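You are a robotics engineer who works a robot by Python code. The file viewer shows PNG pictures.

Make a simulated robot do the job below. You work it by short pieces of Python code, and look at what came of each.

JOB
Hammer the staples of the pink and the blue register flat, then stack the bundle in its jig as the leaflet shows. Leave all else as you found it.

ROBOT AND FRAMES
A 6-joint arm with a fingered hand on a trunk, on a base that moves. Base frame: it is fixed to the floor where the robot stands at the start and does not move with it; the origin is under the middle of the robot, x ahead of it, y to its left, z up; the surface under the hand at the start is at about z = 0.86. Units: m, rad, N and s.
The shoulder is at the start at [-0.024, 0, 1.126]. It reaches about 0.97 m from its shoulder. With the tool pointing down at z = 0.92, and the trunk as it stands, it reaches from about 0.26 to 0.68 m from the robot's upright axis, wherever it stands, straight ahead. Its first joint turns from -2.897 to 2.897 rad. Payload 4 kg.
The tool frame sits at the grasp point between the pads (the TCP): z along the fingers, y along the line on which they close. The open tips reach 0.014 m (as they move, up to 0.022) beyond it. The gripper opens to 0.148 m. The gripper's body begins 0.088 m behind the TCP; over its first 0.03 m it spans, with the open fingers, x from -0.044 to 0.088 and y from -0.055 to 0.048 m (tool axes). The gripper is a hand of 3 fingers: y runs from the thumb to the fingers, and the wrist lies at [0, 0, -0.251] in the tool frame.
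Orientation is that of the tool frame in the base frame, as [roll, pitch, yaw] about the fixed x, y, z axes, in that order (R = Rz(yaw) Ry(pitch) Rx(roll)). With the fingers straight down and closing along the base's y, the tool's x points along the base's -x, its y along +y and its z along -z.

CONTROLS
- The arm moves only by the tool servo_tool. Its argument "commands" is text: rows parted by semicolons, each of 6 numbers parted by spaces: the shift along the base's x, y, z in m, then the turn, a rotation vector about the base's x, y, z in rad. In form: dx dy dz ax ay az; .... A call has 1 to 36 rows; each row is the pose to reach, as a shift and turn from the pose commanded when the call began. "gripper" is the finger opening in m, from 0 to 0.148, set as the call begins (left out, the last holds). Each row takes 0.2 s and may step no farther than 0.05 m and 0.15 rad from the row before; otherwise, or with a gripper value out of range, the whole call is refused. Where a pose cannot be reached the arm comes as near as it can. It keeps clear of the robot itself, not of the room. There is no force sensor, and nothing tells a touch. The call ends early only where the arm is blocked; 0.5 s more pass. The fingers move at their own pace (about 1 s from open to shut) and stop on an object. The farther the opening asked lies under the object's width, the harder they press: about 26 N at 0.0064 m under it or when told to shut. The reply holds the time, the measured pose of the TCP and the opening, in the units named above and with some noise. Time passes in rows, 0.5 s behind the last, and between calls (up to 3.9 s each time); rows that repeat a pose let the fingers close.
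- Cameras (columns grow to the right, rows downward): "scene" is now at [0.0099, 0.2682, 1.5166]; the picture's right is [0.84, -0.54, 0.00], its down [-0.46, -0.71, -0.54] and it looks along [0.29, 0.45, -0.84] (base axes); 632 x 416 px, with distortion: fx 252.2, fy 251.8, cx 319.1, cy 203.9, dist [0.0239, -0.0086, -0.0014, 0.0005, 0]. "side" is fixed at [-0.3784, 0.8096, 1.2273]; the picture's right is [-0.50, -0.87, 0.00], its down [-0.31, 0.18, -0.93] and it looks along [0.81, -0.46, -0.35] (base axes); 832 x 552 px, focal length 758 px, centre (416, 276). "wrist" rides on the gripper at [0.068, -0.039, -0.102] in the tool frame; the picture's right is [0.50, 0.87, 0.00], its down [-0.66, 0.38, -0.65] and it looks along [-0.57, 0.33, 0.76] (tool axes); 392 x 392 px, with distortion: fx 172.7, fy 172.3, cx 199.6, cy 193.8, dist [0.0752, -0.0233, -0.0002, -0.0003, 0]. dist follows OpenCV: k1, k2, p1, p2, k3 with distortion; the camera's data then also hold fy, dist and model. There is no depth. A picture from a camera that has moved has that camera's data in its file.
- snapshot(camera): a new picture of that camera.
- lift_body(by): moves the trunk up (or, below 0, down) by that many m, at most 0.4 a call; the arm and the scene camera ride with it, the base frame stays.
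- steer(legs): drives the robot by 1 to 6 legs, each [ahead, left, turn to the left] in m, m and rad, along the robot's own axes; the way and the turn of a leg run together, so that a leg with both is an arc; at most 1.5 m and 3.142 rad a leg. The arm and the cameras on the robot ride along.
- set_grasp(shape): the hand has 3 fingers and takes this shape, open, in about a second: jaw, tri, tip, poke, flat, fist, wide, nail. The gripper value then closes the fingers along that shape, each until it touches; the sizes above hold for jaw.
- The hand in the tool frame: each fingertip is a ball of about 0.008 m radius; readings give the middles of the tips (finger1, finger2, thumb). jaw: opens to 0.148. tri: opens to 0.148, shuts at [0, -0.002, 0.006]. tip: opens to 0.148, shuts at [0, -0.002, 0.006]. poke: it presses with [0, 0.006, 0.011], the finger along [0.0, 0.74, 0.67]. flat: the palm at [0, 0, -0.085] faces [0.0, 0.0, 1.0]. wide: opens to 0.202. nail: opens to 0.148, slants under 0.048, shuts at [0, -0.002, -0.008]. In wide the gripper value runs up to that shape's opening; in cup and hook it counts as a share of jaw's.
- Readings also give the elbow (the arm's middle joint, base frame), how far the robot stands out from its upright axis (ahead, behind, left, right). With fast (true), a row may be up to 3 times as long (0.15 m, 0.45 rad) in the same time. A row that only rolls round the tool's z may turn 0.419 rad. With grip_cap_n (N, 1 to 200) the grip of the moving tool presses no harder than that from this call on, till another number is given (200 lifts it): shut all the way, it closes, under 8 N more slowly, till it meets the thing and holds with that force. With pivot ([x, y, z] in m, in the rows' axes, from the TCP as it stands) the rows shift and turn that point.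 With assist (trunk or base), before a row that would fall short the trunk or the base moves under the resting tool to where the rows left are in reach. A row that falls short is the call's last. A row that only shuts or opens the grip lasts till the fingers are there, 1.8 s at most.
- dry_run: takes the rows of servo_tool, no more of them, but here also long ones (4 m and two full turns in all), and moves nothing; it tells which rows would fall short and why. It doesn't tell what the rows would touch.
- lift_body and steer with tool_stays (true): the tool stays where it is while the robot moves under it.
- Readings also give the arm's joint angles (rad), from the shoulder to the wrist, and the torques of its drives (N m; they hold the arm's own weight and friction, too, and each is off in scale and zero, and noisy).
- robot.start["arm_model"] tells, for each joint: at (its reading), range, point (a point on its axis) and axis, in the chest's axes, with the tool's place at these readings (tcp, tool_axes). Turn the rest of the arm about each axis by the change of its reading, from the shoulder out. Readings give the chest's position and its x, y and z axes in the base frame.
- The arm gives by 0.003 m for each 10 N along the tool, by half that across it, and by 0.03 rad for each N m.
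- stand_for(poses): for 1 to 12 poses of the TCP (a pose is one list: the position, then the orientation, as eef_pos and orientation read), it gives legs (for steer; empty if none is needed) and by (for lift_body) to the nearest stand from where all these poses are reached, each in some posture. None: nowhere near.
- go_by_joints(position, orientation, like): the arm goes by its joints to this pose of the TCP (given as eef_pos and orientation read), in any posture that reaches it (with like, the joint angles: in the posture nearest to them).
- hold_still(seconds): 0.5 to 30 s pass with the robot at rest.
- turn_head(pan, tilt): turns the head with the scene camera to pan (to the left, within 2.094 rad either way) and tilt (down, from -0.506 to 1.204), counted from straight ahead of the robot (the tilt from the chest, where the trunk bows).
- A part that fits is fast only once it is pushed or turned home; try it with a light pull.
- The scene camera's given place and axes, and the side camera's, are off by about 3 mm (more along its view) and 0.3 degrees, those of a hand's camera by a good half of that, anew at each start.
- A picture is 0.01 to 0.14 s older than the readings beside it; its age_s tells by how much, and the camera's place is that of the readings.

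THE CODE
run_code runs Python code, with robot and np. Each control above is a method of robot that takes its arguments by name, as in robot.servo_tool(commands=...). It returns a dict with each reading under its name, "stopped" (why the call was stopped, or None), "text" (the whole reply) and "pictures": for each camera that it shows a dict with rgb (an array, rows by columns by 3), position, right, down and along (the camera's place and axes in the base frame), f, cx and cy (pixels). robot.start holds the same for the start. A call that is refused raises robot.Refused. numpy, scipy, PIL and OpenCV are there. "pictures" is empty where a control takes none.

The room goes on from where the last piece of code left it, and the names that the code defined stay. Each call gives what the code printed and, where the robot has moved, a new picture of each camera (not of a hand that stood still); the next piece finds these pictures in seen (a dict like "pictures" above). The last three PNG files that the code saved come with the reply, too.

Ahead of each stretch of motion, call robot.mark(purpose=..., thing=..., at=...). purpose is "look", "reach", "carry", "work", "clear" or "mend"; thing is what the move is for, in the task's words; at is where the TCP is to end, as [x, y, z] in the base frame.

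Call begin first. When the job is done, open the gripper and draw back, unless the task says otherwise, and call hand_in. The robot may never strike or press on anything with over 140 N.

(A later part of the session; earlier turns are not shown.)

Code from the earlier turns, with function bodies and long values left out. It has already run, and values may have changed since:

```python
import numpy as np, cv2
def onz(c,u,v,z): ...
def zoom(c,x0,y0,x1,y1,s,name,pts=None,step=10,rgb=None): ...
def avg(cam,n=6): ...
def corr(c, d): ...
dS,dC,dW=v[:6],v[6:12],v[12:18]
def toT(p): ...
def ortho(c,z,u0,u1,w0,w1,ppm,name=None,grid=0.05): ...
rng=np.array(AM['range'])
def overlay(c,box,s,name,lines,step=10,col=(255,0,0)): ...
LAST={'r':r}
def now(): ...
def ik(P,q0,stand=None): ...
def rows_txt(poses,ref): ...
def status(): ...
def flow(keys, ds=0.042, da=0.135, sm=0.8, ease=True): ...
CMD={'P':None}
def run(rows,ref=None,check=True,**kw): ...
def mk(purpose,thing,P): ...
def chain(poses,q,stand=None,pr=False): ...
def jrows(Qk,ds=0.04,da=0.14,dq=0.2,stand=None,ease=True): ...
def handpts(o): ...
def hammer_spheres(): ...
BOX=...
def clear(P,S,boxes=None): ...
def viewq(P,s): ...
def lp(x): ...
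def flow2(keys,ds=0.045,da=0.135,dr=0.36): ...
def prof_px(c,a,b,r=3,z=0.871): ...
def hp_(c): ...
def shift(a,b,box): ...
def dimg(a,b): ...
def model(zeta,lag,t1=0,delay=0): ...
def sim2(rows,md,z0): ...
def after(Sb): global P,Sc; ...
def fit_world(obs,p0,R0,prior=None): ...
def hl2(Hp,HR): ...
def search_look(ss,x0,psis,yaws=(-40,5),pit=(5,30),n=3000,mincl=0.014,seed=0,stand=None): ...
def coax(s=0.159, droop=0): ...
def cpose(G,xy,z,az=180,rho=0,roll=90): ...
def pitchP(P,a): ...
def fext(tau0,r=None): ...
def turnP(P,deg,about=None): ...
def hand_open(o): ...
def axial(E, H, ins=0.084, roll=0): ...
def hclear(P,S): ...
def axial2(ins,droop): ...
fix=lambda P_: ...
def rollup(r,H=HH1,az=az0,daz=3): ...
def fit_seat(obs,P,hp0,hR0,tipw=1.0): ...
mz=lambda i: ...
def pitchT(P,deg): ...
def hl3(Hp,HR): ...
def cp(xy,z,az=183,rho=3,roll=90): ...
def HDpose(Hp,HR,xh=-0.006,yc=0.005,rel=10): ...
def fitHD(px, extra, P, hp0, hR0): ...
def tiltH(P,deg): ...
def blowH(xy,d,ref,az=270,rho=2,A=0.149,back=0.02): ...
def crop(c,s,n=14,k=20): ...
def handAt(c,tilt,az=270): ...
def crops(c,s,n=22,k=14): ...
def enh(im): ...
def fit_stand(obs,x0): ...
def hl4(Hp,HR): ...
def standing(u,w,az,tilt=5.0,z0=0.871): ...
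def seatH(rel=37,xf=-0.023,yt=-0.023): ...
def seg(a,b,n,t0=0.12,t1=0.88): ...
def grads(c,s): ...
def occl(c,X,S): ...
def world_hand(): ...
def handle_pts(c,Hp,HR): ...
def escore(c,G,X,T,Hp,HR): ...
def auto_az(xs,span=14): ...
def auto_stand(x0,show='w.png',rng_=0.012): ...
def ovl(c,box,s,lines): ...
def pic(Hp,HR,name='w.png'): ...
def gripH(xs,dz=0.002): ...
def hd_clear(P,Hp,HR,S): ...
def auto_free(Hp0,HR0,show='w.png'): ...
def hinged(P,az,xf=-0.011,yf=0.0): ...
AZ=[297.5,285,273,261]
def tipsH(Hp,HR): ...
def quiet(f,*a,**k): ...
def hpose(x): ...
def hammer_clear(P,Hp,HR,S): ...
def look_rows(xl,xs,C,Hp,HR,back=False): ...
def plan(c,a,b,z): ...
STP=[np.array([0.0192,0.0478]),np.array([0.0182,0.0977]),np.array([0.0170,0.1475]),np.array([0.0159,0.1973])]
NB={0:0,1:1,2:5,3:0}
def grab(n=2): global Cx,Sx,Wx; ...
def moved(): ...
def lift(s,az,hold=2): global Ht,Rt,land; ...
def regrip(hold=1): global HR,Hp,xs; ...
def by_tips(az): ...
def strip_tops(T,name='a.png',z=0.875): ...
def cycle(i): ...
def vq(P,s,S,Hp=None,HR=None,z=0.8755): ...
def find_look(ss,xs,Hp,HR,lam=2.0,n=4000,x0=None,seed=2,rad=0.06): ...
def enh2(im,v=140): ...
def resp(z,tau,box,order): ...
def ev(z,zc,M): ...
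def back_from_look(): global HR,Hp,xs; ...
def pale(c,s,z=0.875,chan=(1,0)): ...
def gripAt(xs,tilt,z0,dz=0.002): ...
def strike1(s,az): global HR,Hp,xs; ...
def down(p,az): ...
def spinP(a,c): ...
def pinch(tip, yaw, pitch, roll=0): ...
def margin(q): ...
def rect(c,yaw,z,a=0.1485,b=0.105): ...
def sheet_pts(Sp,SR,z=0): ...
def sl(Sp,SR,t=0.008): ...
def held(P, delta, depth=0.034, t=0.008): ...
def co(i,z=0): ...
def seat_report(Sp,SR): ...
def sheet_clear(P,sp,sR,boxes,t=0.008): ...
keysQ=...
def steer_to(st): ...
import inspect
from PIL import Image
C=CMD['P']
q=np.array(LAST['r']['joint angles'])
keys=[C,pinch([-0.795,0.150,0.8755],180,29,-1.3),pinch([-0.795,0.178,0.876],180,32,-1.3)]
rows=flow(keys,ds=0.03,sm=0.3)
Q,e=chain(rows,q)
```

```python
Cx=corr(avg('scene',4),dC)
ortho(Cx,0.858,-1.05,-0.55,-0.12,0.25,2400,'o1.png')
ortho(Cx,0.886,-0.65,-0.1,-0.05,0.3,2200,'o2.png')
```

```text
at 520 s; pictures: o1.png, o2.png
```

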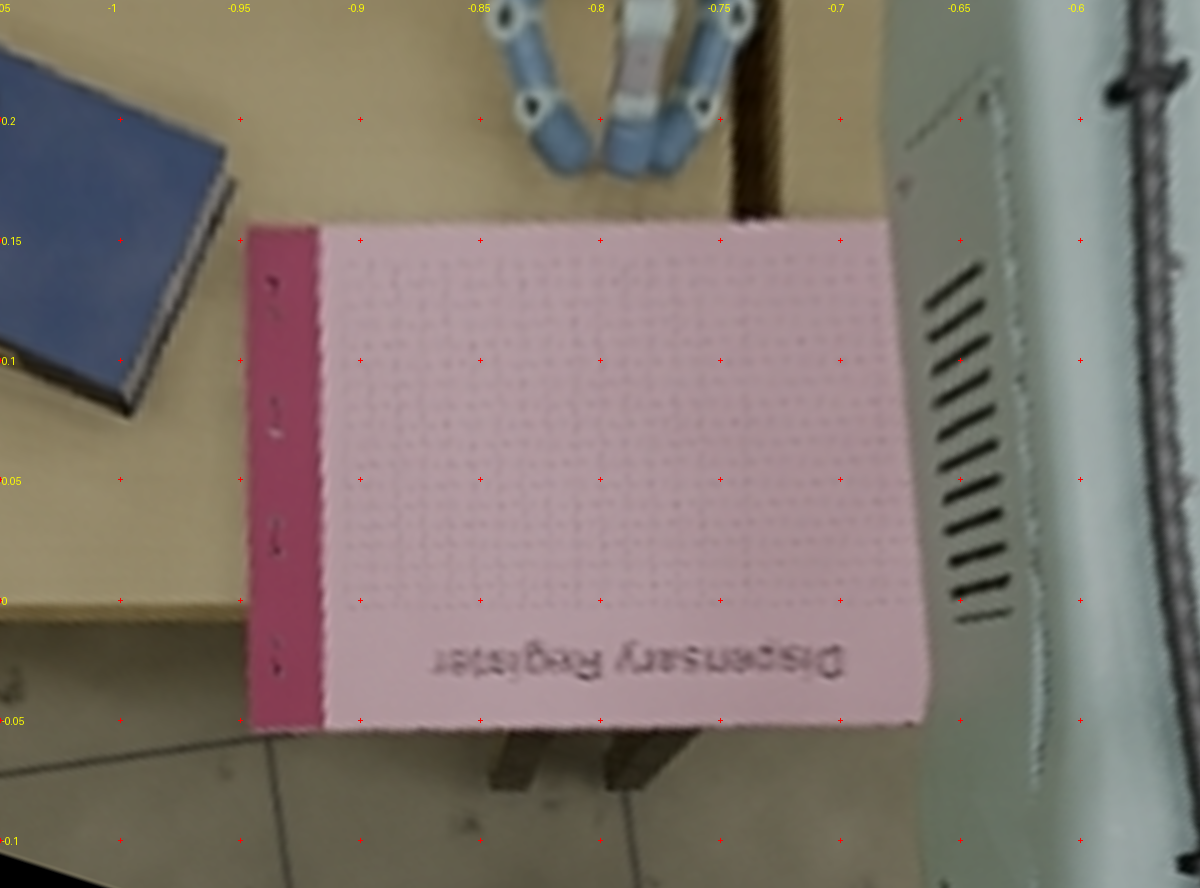

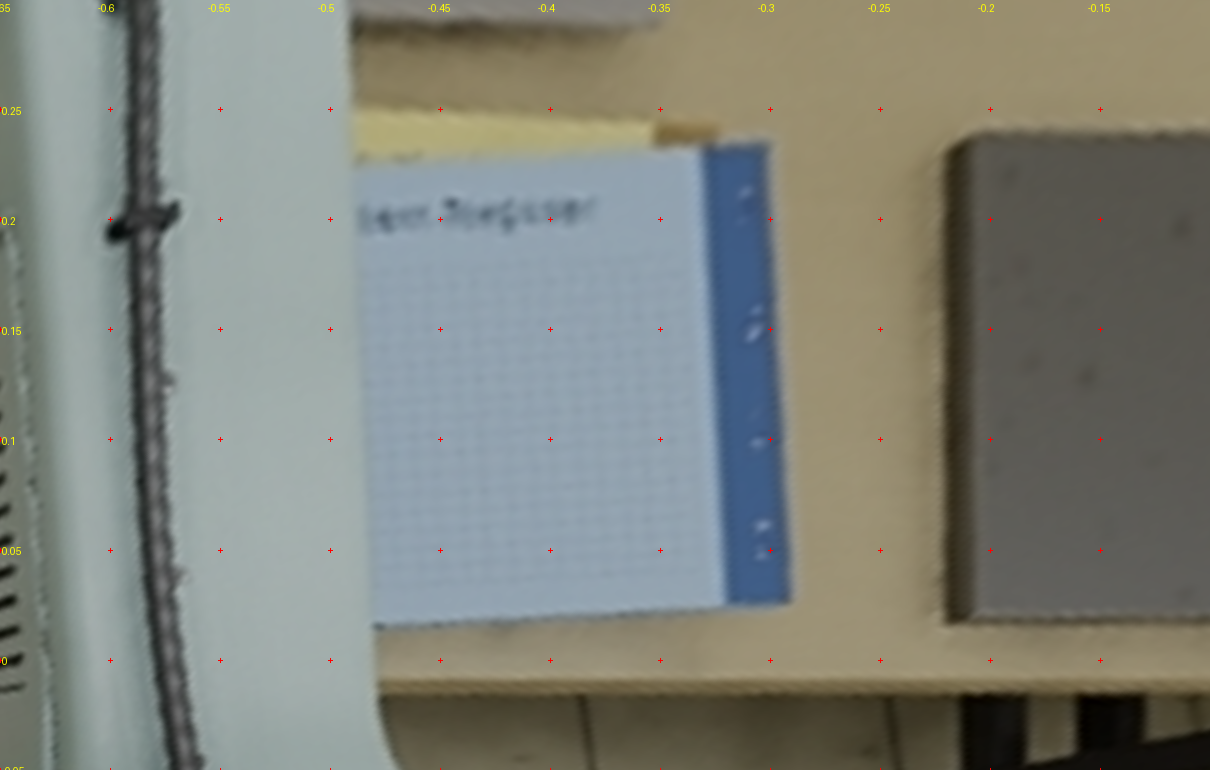

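```python
BOX['pink']=(-0.948,-0.648,-0.055,0.16,0.859)
print(STP,AZ,NB,rng)
print([ (toT(k[0]).round(3)) for k in keysQ])
q0=np.array(LAST['r']['joint angles'])
for st in [(-0.72,-0.55,0),(-0.70,-0.58,0),(-0.66,-0.58,0),(-0.62,-0.6,0),(-0.72,-0.5,0),(-0.76,-0.5,0)]:
    out=[]
    for P in [pinch([-0.439,-0.03,0.885],3,22),pinch([-0.439,0.037,0.884],3,22),pinch([-0.3,0.03,0.92],0,10),pinch([-0.117,0.054,0.888],0,20),pinch([-0.117,0.0,0.88],0,20)]:
        q,e=ik(P,np.array([-0.5,0.6,0,1.9,2.3,1.2,0.2]),st); out.append((q.round(2),round(e,4)))
    print(st)
    for o in out: print('   ',o)
```

```text
[array([0.022, 0.05 ]), array([0.0203, 0.0985]), array([0.0185, 0.1478]), array([0.019, 0.198])] [299.0, 285, 273, 263.0] {0: 13, 1: 8, 2: 8, 3: 7} [[-2.86234  2.86234]
 [-1.46608  2.05949]
 [ 0.       0.     ]
 [ 0.03491  2.56563]
 [-2.86234  2.86234]
 [-2.00713  2.00713]
 [-3.00197  3.00197]]
[array([-0.363,  0.365,  1.001]), array([-0.427,  0.305,  1.028]), array([-0.544,  0.239,  1.049]), array([-0.675,  0.174,  1.049]), array([-0.774,  0.141,  1.03 ]), array([-0.795,  0.131,  0.994])]
(-0.72, -0.55, 0)
    (array([0.74, 0.85, 0.  , 2.03, 2.28, 1.14, 0.2 ]), np.float64(0.0))
    (array([0.65, 0.89, 0.  , 1.85, 2.33, 1.03, 0.29]), np.float64(0.0))
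    (array([0.85, 1.04, 0.  , 1.55, 2.19, 1.18, 0.44]), np.float64(0.0))
    (array([0.98, 1.61, 0.  , 0.21, 1.48, 0.95, 1.42]), np.float64(0.0102))
    (array([1.04, 1.41, 0.  , 0.67, 1.64, 1.01, 1.09]), np.float64(0.0))
(-0.7, -0.58, 0)
    (array([0.66, 0.85, 0.  , 2.  , 2.35, 1.11, 0.21]), np.float64(0.0))
    (array([0.58, 0.9 , 0.  , 1.81, 2.39, 0.98, 0.3 ]), np.float64(0.0))
    (array([0.79, 1.04, 0.  , 1.52, 2.25, 1.14, 0.44]), np.float64(0.0))
    (array([0.93, 1.6 , 0.  , 0.21, 1.49, 0.9 , 1.43]), np.float64(0.0111))
    (array([0.99, 1.39, 0.  , 0.7 , 1.67, 0.97, 1.08]), np.float64(0.0))
(-0.66, -0.58, 0)
    (array([0.58, 0.83, 0.  , 2.08, 2.45, 1.13, 0.15]), np.float64(0.0))
    (array([0.51, 0.87, 0.  , 1.88, 2.49, 1.  , 0.23]), np.float64(0.0))
    (array([0.73, 1.  , 0.  , 1.64, 2.33, 1.17, 0.36]), np.float64(0.0))
    (array([0.9 , 1.35, 0.  , 0.74, 1.73, 0.89, 1.06]), np.float64(0.0))
    (array([0.96, 1.26, 0.  , 0.99, 1.8 , 0.97, 0.88]), np.float64(0.0))
(-0.62, -0.6, 0)
    (array([0.48, 0.82, 0.  , 2.09, 2.57, 1.12, 0.12]), np.float64(0.0))
    (array([0.41, 0.87, 0.  , 1.89, 2.59, 0.98, 0.2 ]), np.float64(0.0))
    (array([0.65, 0.97, 0.  , 1.69, 2.42, 1.16, 0.31]), np.float64(0.0))
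    (array([0.84, 1.27, 0.  , 0.91, 1.84, 0.85, 0.94]), np.float64(0.0))
    (array([0.9 , 1.2 , 0.  , 1.13, 1.9 , 0.94, 0.78]), np.float64(0.0))
(-0.72, -0.5, 0)
    (array([0.82, 0.84, 0.  , 2.14, 2.23, 1.22, 0.13]), np.float64(0.0))
    (array([0.71, 0.86, 0.  , 1.98, 2.3 , 1.11, 0.22]), np.float64(0.0))
    (array([0.92, 1.  , 0.  , 1.67, 2.15, 1.26, 0.39]), np.float64(0.0))
    (array([1.04, 1.4 , 0.  , 0.67, 1.63, 1.01, 1.11]), np.float64(0.0))
    (array([1.11, 1.32, 0.  , 0.89, 1.67, 1.08, 0.95]), np.float64(0.0))
(-0.76, -0.5, 0)
    (array([0.89, 0.86, 0.  , 2.04, 2.14, 1.18, 0.2 ]), np.float64(0.0))
    (array([0.78, 0.89, 0.  , 1.89, 2.2 , 1.09, 0.29]), np.float64(0.0))
    (array([0.96, 1.06, 0.  , 1.53, 2.08, 1.23, 0.47]), np.float64(0.0))
    (array([1.06, 1.62, 0.  , 0.21, 1.47, 1.01, 1.4 ]), np.float64(0.0249))
    (array([1.13, 1.52, 0.  , 0.46, 1.54, 1.09, 1.21]), np.float64(0.0))
at 520 s; pictures: none, as the robot has not moved
```

```python
C=CMD['P']; q=np.array(LAST['r']['joint angles'])
st=(-0.64,-0.57,0)
U=pinch([-0.775,0.185,0.975],176,36,-1.3)
rows=flow([C,U]); Q,e=chain(rows,q); print(e,Q[-1].round(2))
PB0=pinch([-0.4365,-0.035,0.886],3,22)
qg,e=ik(PB0,np.array([0.55,0.83,0,2.1,2.5,1.13,0.15]),st); print(qg.round(3),e)
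mid=(Q[-1]+qg)/2
for dm in ([0,0,0,0,0,0,0],[0,-0.15,0,0.1,0,0,0],[0,-0.25,0,0.2,0,0,0]):
    R_,Q_=jrows([Q[-1],mid+np.array(dm),qg],stand=st)
    print(dm,len(R_),min(clear(P,hand_open(0.05))[0] for P in R_))
    print([tuple(toT(P[0]).round(2)) for P in R_[::2]])
```

```text
1.336043995436853e-07 [-0.12  0.89  0.    1.15  0.14  1.9   0.14]
[0.568 0.812 0.    2.148 2.485 1.175 0.106] 1.0935960428892777e-07
[0, 0, 0, 0, 0, 0, 0] 24 (-0.0002, 'blue', 0)
[(np.float64(-0.73), np.float64(-0.16), np.float64(0.97)), (np.float64(-0.75), np.float64(-0.16), np.float64(0.96)), (np.float64(-0.77), np.float64(-0.15), np.float64(0.96)), (np.float64(-0.78), np.float64(-0.13), np.float64(0.97)), (np.float64(-0.78), np.float64(-0.11), np.float64(0.97)), (np.float64(-0.77), np.float64(-0.07), np.float64(0.97)), (np.float64(-0.74), np.float64(-0.04), np.float64(0.97)), (np.float64(-0.69), np.float64(-0.01), np.float64(0.96)), (np.float64(-0.64), np.float64(0.0), np.float64(0.95)), (np.float64(-0.58), np.float64(0.01), np.float64(0.93)), (np.float64(-0.51), np.float64(-0.0), np.float64(0.91)), (np.float64(-0.45), np.float64(-0.03), np.float64(0.89))]
[0, -0.15, 0, 0.1, 0, 0, 0] 24 (0.0132, 'blue', 0)
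[(np.float64(-0.73), np.float64(-0.16), np.float64(0.98)), (np.float64(-0.75), np.float64(-0.17), np.float64(0.99)), (np.float64(-0.77), np.float64(-0.16), np.float64(1.0)), (np.float64(-0.79), np.float64(-0.14), np.float64(1.02)), (np.float64(-0.78), np.float64(-0.12), np.float64(1.03)), (np.float64(-0.77), np.float64(-0.08), np.float64(1.03)), (np.float64(-0.74), np.float64(-0.05), np.float64(1.02)), (np.float64(-0.7), np.float64(-0.02), np.float64(1.01)), (np.float64(-0.64), np.float64(-0.0), np.float64(0.99)), (np.float64(-0.58), np.float64(0.0), np.float64(0.96)), (np.float64(-0.51), np.float64(-0.01), np.float64(0.93)), (np.float64(-0.45), np.float64(-0.03), np.float64(0.89))]
[0, -0.25, 0, 0.2, 0, 0, 0] 24 (0.0185, 'blue', 0)
[(np.float64(-0.73), np.float64(-0.16), np.float64(0.98)), (np.float64(-0.75), np.float64(-0.18), np.float64(1.01)), (np.float64(-0.78), np.float64(-0.18), np.float64(1.03)), (np.float64(-0.79), np.float64(-0.17), np.float64(1.04)), (np.float64(-0.79), np.float64(-0.14), np.float64(1.05)), (np.float64(-0.77), np.float64(-0.11), np.float64(1.06)), (np.float64(-0.74), np.float64(-0.07), np.float64(1.05)), (np.float64(-0.7), np.float64(-0.04), np.float64(1.04)), (np.float64(-0.64), np.float64(-0.02), np.float64(1.01)), (np.float64(-0.58), np.float64(-0.01), np.float64(0.98)), (np.float64(-0.51), np.float64(-0.01), np.float64(0.94)), (np.float64(-0.45), np.float64(-0.03), np.float64(0.89))]
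at 520 s; pictures: none, as the robot has not moved
```

```python
mk('clear','pink register',U)
run(rows,C)
robot.mark(purpose='reach',thing='blue register',at=[round(float(x),4) for x in PB0[0]])
steer_to(st)
C=CMD['P']; q=np.array(LAST['r']['joint angles'])
qg,e=ik(PB0,qg)
q1,e1=ik(pinch([-0.475,-0.062,0.912],14,23),qg)
mid=(q+qg)/2+np.array([0,-0.17,0,0.25,0,0,0])
R_,Q_=jrows([q,mid,q1,qg])
R_[-1]=PB0
print(len(R_),sorted(clear(P,hand_open(0.05))[0] for P in R_)[:3])
print([toT(P[0]).round(3).tolist() for P in R_[::2]])
print(robot.dry_run(commands=rows_txt(R_,C))['text'])
```

```text
t 520.7 stopped None | TCP [-0.7753  0.1915  0.9753] z [-0.057 -0.805 -0.591] y [ 0.023  0.591 -0.807] | grip 0.0225 [[0.0153, 0.0096, 0.006], [-0.017, 0.0089, 0.0054], [0.0007, -0.0189, 0.0045]]
  base [-0.693 -0.227] -0.008 q [-0.119, 0.887, 0.0, 1.155, 0.141, 1.892, 0.143] tau [-0.56, -21.62, -0.26, -6.77, 0.07, 0.88, -0.01] chest z 1.1288
t 523.3 stopped None | TCP [-0.7269 -0.15    0.9761] z [-0.048 -0.806 -0.59 ] y [ 0.018  0.59  -0.807] | grip 0.0225 [[0.0153, 0.0096, 0.006], [-0.017, 0.0089, 0.0054], [0.0007, -0.0189, 0.0045]]
  base [-0.636 -0.564] -0.004 q [-0.119, 0.89, 0.0, 1.15, 0.14, 1.897, 0.143] tau [-0.09, -22.37, -0.25, -6.28, 0.06, 0.81, -0.05] chest z 1.128
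24 [(0.0318, 'blue', 12), (0.0465, 'blue', 12), (0.0576, 'blue', 0)]
[[-0.734, -0.162, 0.977], [-0.761, -0.187, 0.989], [-0.784, -0.195, 1.002], [-0.797, -0.185, 1.013], [-0.797, -0.163, 1.018], [-0.783, -0.134, 1.016], [-0.751, -0.103, 1.005], [-0.699, -0.08, 0.985], [-0.637, -0.068, 0.961], [-0.571, -0.066, 0.937], [-0.504, -0.07, 0.916], [-0.446, -0.052, 0.894]]
every row is in reach
fingertips at the last pose, as now bent (base frame): [[0.141, 0.528, 0.871], [0.126, 0.557, 0.872], [0.142, 0.547, 0.899]]
at 523 s; pictures: scene, wrist, side
```

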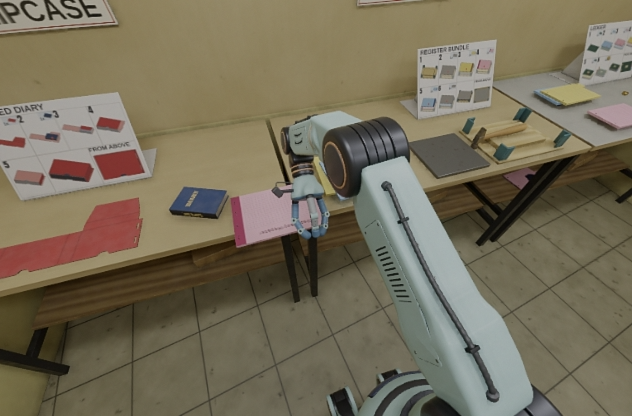

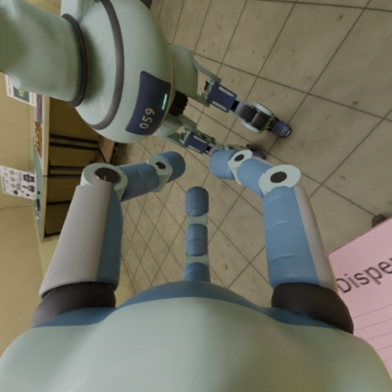

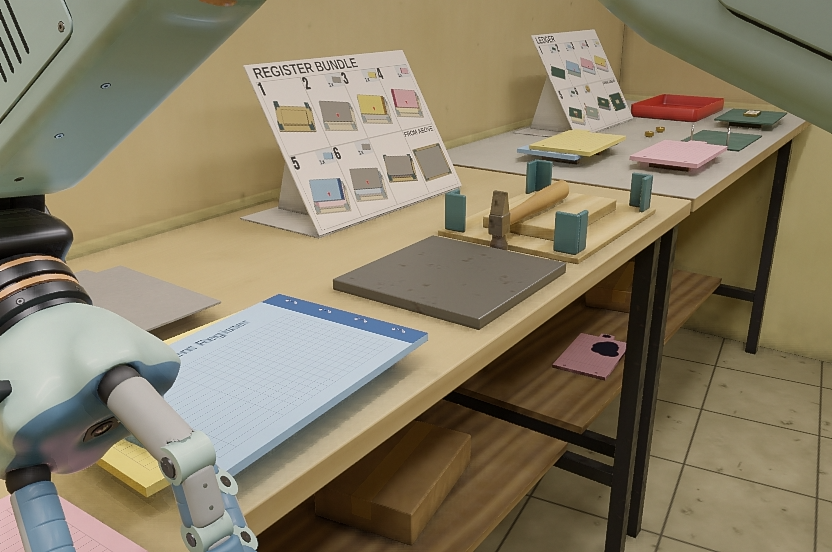

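```python
mk('reach','blue register',PB0)
run(R_,C,gripper=0.042); grab(3)
L=[rect((-0.4433,0.1227),3.0,0.887),rect((-0.4433,0.1227),3.0,0.879),rect((-0.469,0.152),-2.7,0.879)]
overlay(Wx,(0,0,392,392),3,'w.png',L,step=20)
overlay(Sx,(0,270,460,552),2.6,'s.png',L,step=20)
```

```text
t 529.0 stopped None | TCP [-0.4347 -0.0403  0.8842] z [-0.045  0.926 -0.375] y [ 0.018 -0.374 -0.927] | grip 0.0409 [[0.0252, 0.0138, 0.0055], [-0.0255, 0.0144, 0.0063], [0.0005, -0.0286, 0.0057]]
  base [-0.636 -0.564] -0.004 q [0.571, 0.81, 0.0, 2.152, 2.487, 1.175, 0.106] tau [1.34, -17.6, -0.19, -3.15, 0.1, 0.87, -0.01] chest z 1.1281
Traceback (most recent call last):
  File "code290", line 5, in <module>
    overlay(Sx,(0,270,460,552),2.6,'s.png',L,step=20)
    ~~~~~~~^^^^^^^^^^^^^^^^^^^^^^^^^^^^^^^^^^^^^^^^^^
  File "code13", line 20, in overlay
    zoom(c,x0,y0,x1,y1,s,name,step=step); im=Image.open(name); d=ImageDraw.Draw(im)
    ~~~~^^^^^^^^^^^^^^^^^^^^^^^^^^^^^^^^
  File "code2", line 29, in zoom
    im=Image.fromarray(rgb[y0:y1,x0:x1]).resize(((x1-x0)*s,(y1-y0)*s),Image.BICUBIC)
TypeError: 'float' object cannot be interpreted as an integer
at 529 s; pictures: scene, wrist, side, w.png
```

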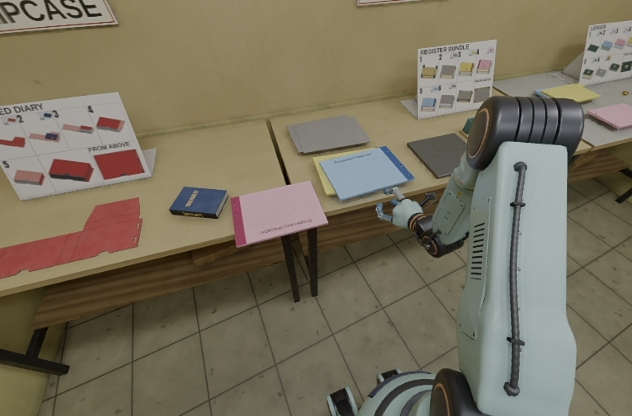

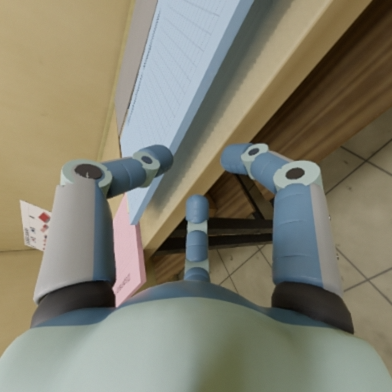

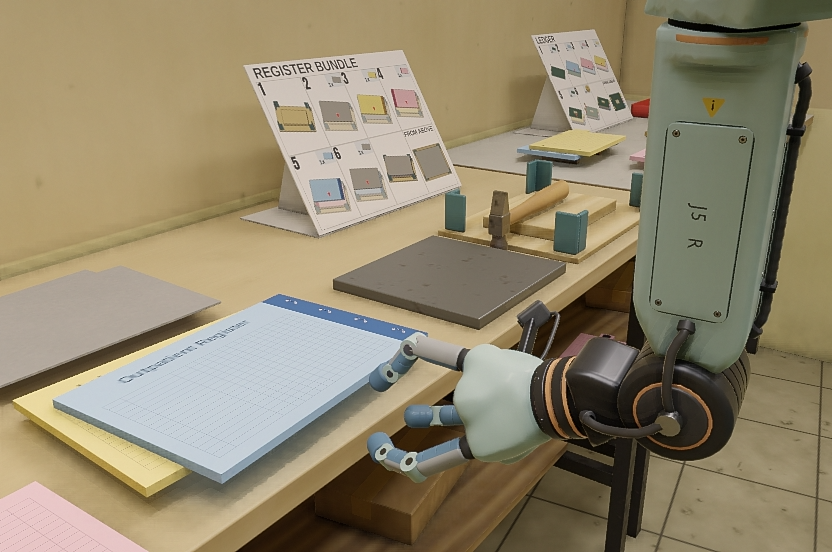

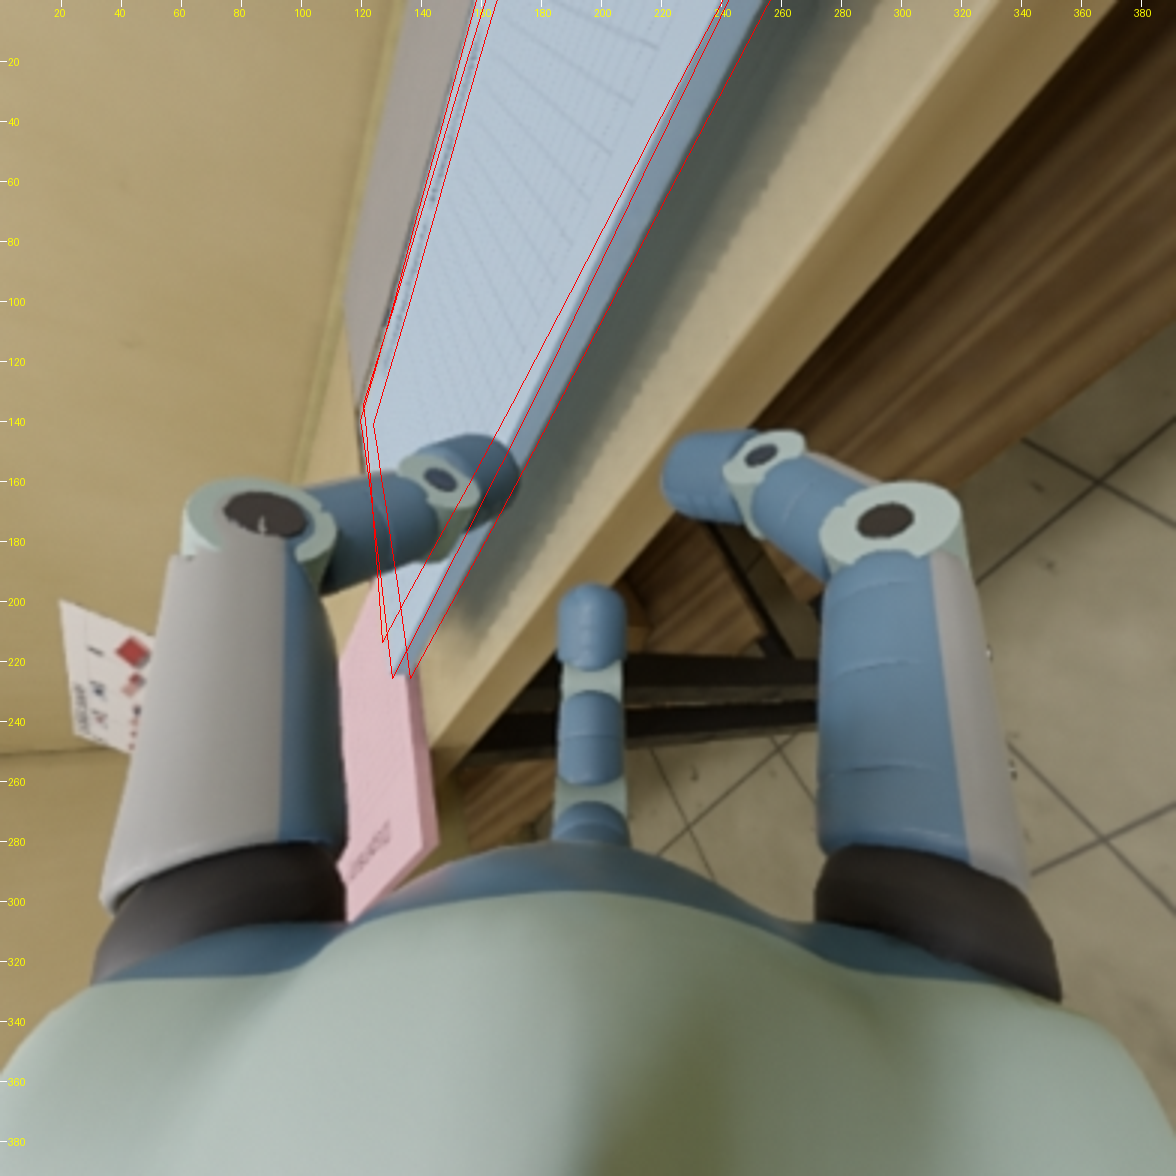

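```python
C=CMD['P']
G=pinch([-0.4388,0.039,0.8835],3,22)
B2={k:v for k,v in BOX.items() if k not in('blue',)}; B2['yel']=(-0.625,-0.315,0.045,0.265,0.879)
rows=flow([C,G],ds=0.03)
print([clear(P,hand_open(0.042)[:12],B2)[0] for P in rows])
mk('reach','blue register',G)
run(rows,C)
r=run([G],G,gripper=0.0,grip_cap_n=200)
grab(2); zoom(Sx,0,270,460,552,3,'s.png',step=20); zoom(Wx,0,0,392,392,2,'w.png',step=20)
```

```text
[(0.0234, 'table', 0), (0.0097, 'table', 0), (0.0088, 'table', 0), (0.0012, 'yel', 0)]
t 530.3 stopped None | TCP [-0.4393  0.0332  0.8807] z [-0.045  0.926 -0.375] y [ 0.018 -0.374 -0.927] | grip 0.0409 [[0.0252, 0.0138, 0.0055], [-0.0255, 0.0144, 0.0063], [0.0005, -0.0286, 0.0057]]
  base [-0.636 -0.564] -0.004 q [0.476, 0.857, 0.0, 1.941, 2.538, 1.03, 0.192] tau [1.06, -19.62, -0.22, -4.14, 0.2, 0.91, -0.06] chest z 1.1281
t 535.4 stopped None | TCP [-0.4387  0.0349  0.8796] z [-0.047  0.924 -0.38 ] y [ 0.019 -0.38  -0.925] | grip 0.0089 [[0.0066, 0.0078, 0.0075], [-0.0052, 0.0081, 0.0067], [-0.0001, -0.0165, 0.0052]]
  base [-0.636 -0.564] -0.004 q [0.475, 0.857, 0.0, 1.939, 2.539, 1.021, 0.194] tau [2.16, -20.44, -0.31, -3.95, 0.2, 1.35, -0.06] chest z 1.1281
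at 536 s; pictures: scene, wrist, side, s.png, w.png
```

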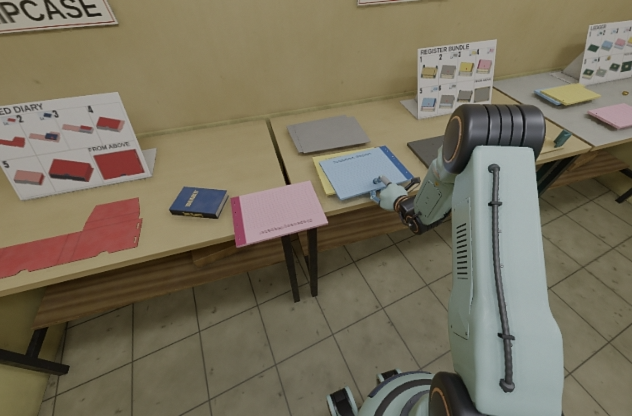

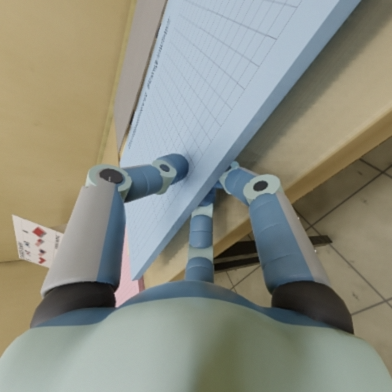

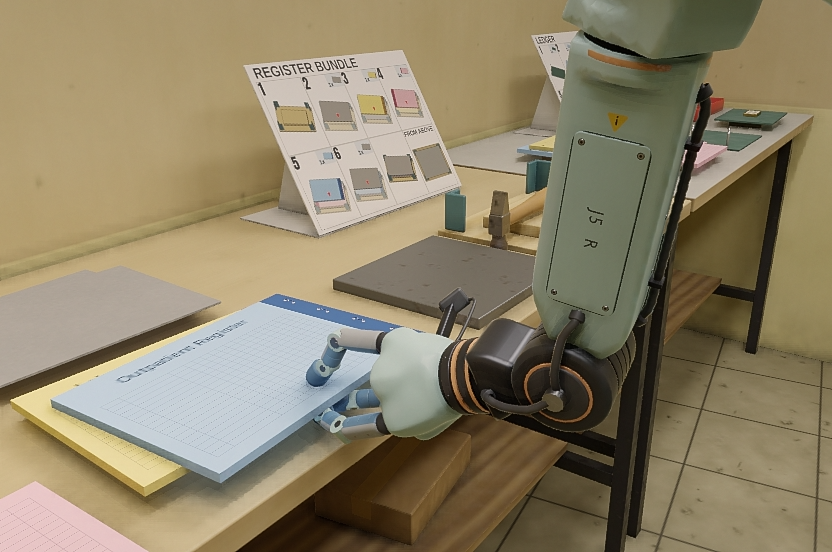

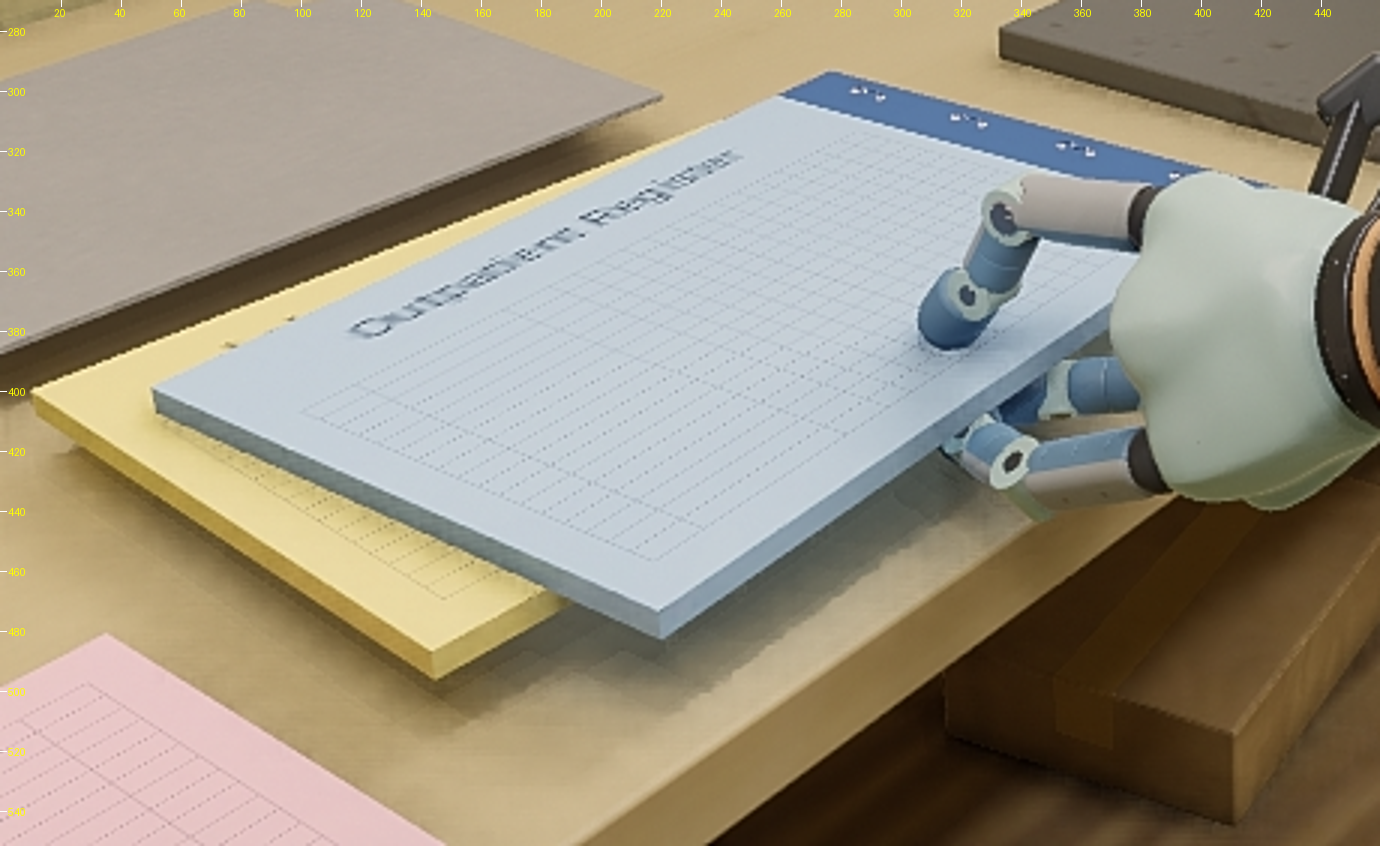

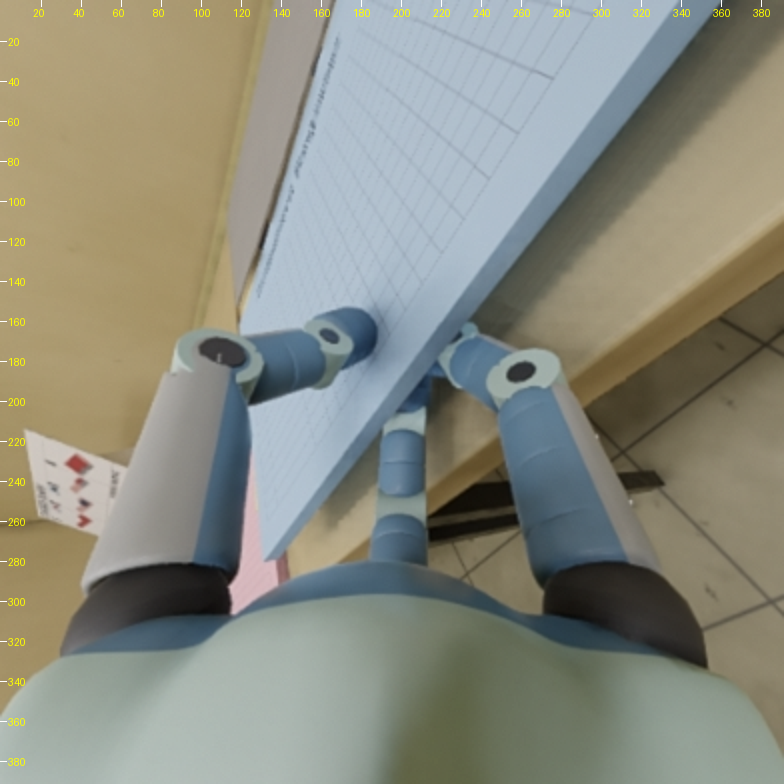

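```python
C=CMD['P']
keys=[C,pinch([-0.4388,0.039,0.905],3,13),pinch([-0.435,0.040,0.935],3,4),pinch([-0.425,0.040,0.962],2.5,1)]
rows=flow(keys,ds=0.022,da=0.08)
Q,e=chain(rows,np.array(LAST['r']['joint angles'])); print(e,Q[-1].round(2),len(rows))
PL=pinch([-0.117,0.055,0.891],0,22)
mk('carry','blue register',PL)
run(rows,C); grab(2)
Sp,SR=held(now(),9,0.02)
overlay(Sx,(0,200,560,552),2,'s.png',sl(Sp,SR),step=20); overlay(Wx,(0,0,392,392),2,'w.png',sl(Sp,SR),step=20)
```

```text
1.5119664688616996e-07 [0.52 0.88 0.   1.95 2.58 1.43 0.16] 6
t 537.5 stopped None | TCP [-0.4262  0.0375  0.9569] z [-0.04   0.999 -0.034] y [-0.001 -0.034 -0.999] | grip 0.0086 [[0.0054, 0.0084, 0.0058], [-0.0041, 0.0083, 0.0059], [0.0003, -0.0172, 0.005]]
  base [-0.636 -0.564] -0.004 q [0.513, 0.876, 0.0, 1.957, 2.581, 1.407, 0.161] tau [1.99, -23.76, -0.06, -6.31, 0.49, 3.22, -0.12] chest z 1.1285
at 538 s; pictures: scene, wrist, side, s.png, w.png
```

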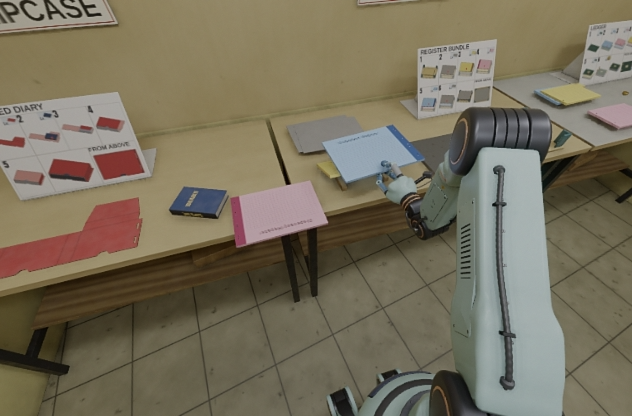

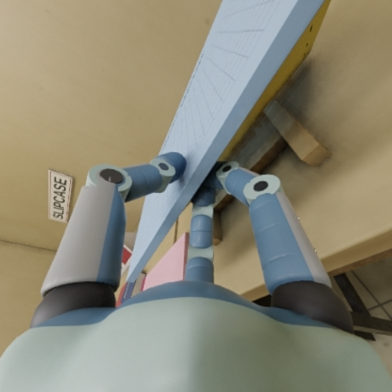

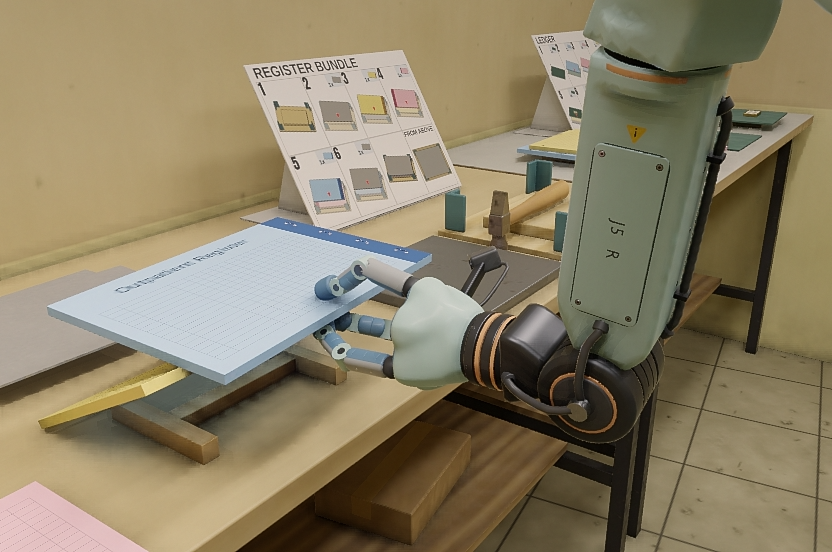

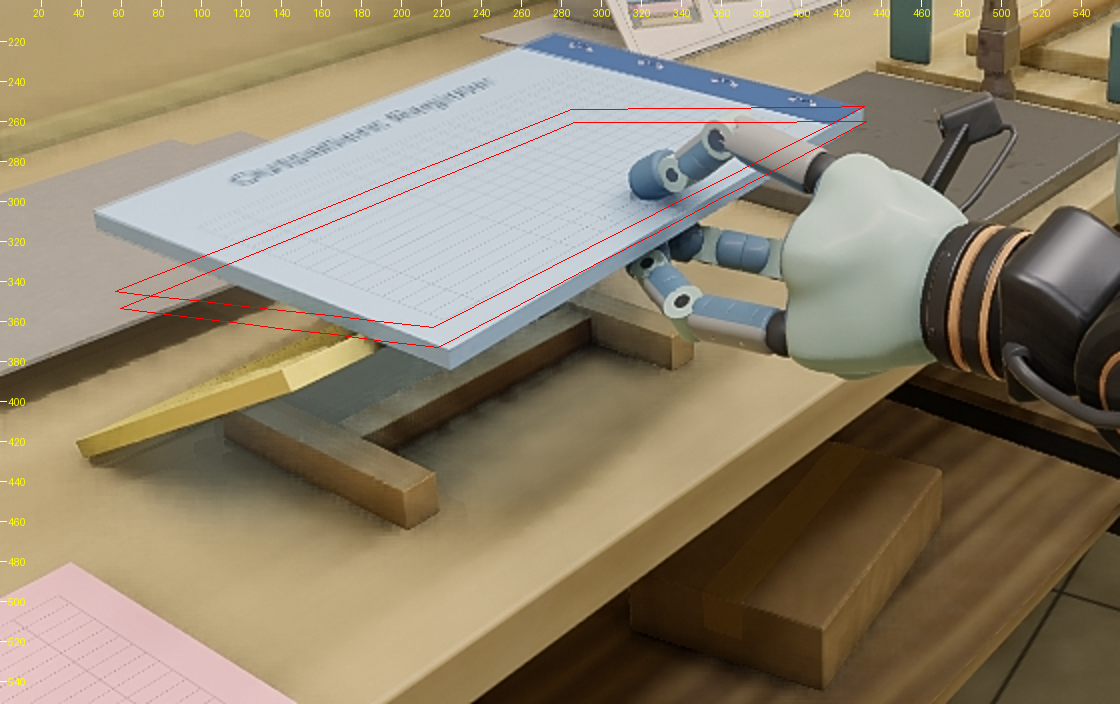

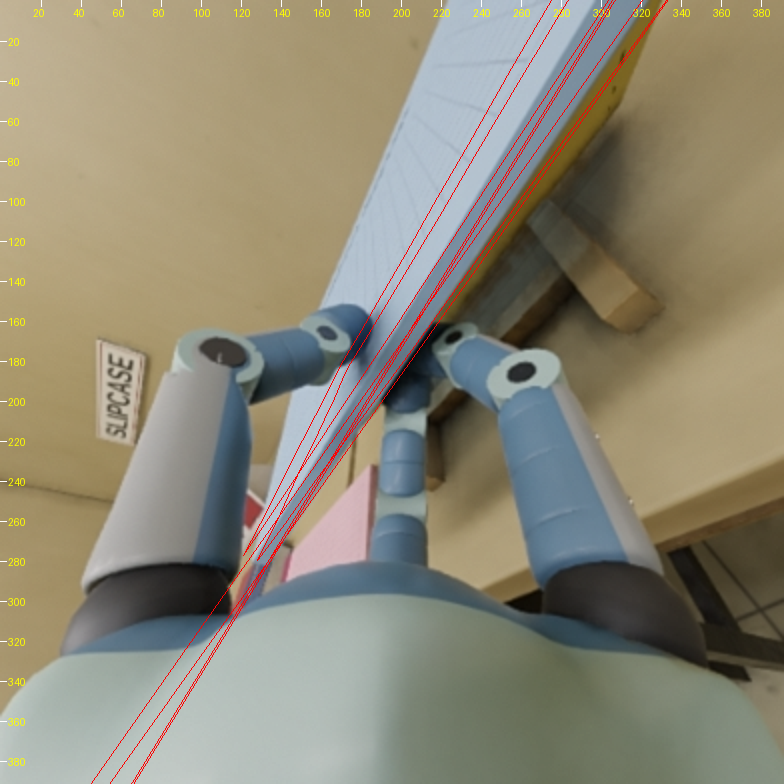

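```python
zoom(Sx,0,330,360,480,4,'s.png',step=10); zoom(Cx,290,110,440,210,8,'c.png',step=10)
def onu(c,px,u):
    o=onz(c,px,0.8);o2=onz(c,px,1.0); a,b=toT(o),toT(o2); t=(u-a[0])/(b[0]-a[0]); return (a+t*(b-a)).round(4)
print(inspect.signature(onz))
try:
    print(onu(Sx,(38,421),-0.6125),onu(Sx,(141.5,385),-0.6225))
    print(onu(Sx,(10,400),-0.6125),onu(Sx,(145,487),-0.6225))
except Exception as e: print(e)
```

```text
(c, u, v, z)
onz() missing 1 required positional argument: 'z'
at 538 s; pictures: s.png, c.png
```

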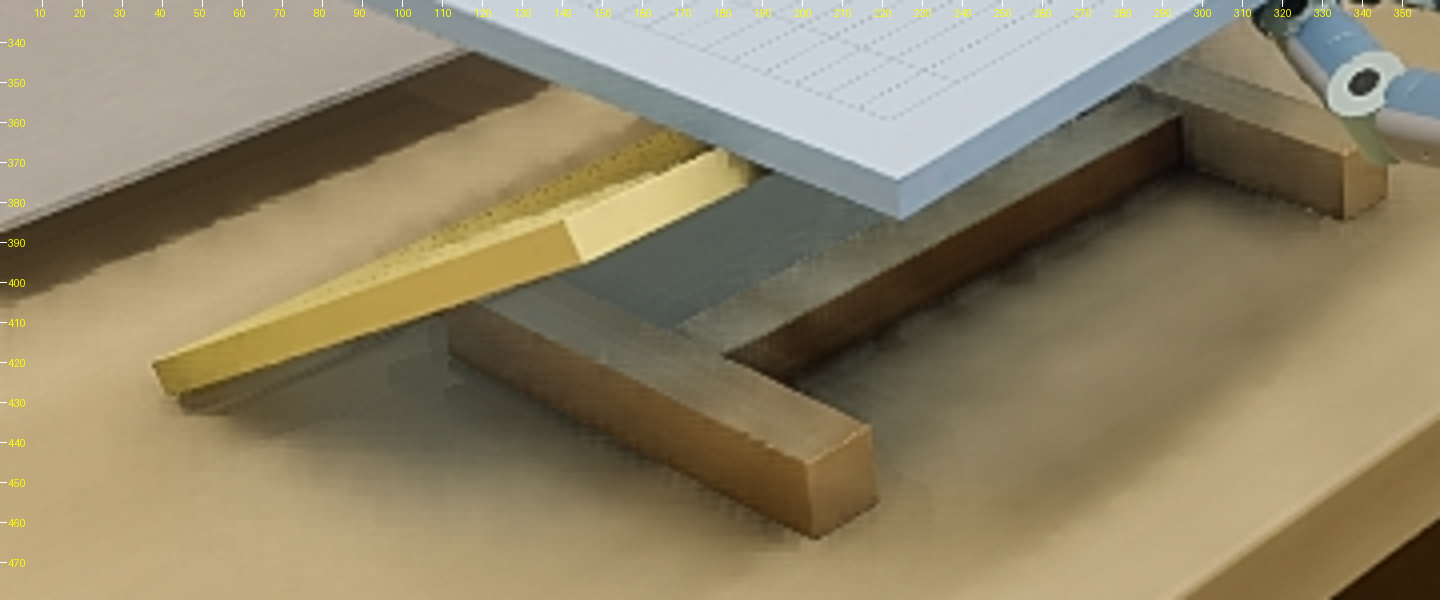

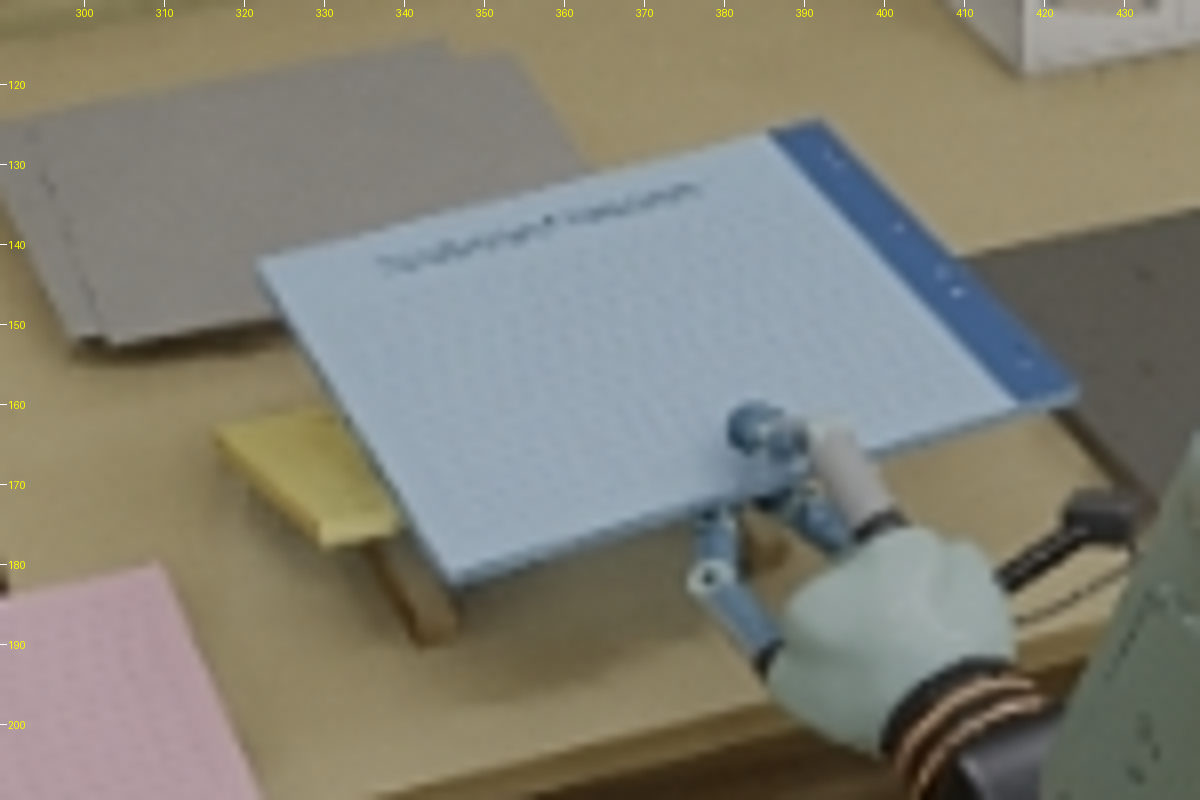

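```python
C=CMD['P']
keys=[C,pinch([-0.435,0.038,0.935],3,4),pinch([-0.4385,0.036,0.905],3,13),pinch([-0.4385,0.034,0.8835],3,22)]
r1=flow(keys,ds=0.022,da=0.08); E=pinch([-0.4375,0.012,0.8835],3,22)
r2=flow([keys[-1],E],ds=0.012,ease=False)
mk('mend','yellow register',E)
run(r1+r2,C); grab(2)
zoom(Sx,0,270,460,552,3,'s.png',step=20); zoom(Wx,0,0,392,392,2,'w.png',step=20)
```

```text
t 540.2 stopped None | TCP [-0.4366  0.007   0.8826] z [-0.043  0.931 -0.364] y [ 0.025 -0.363 -0.931] | grip 0.0098 [[0.0054, 0.0084, 0.0058], [-0.0045, 0.0064, 0.0059], [-0.0007, -0.0121, 0.0023]]
  base [-0.636 -0.564] -0.004 q [0.51, 0.843, 0.0, 2.021, 2.529, 1.101, 0.147] tau [1.67, -16.54, -0.38, -1.71, -0.09, -0.12, 0.09] chest z 1.1275
at 540 s; pictures: scene, wrist, side, s.png, w.png
```

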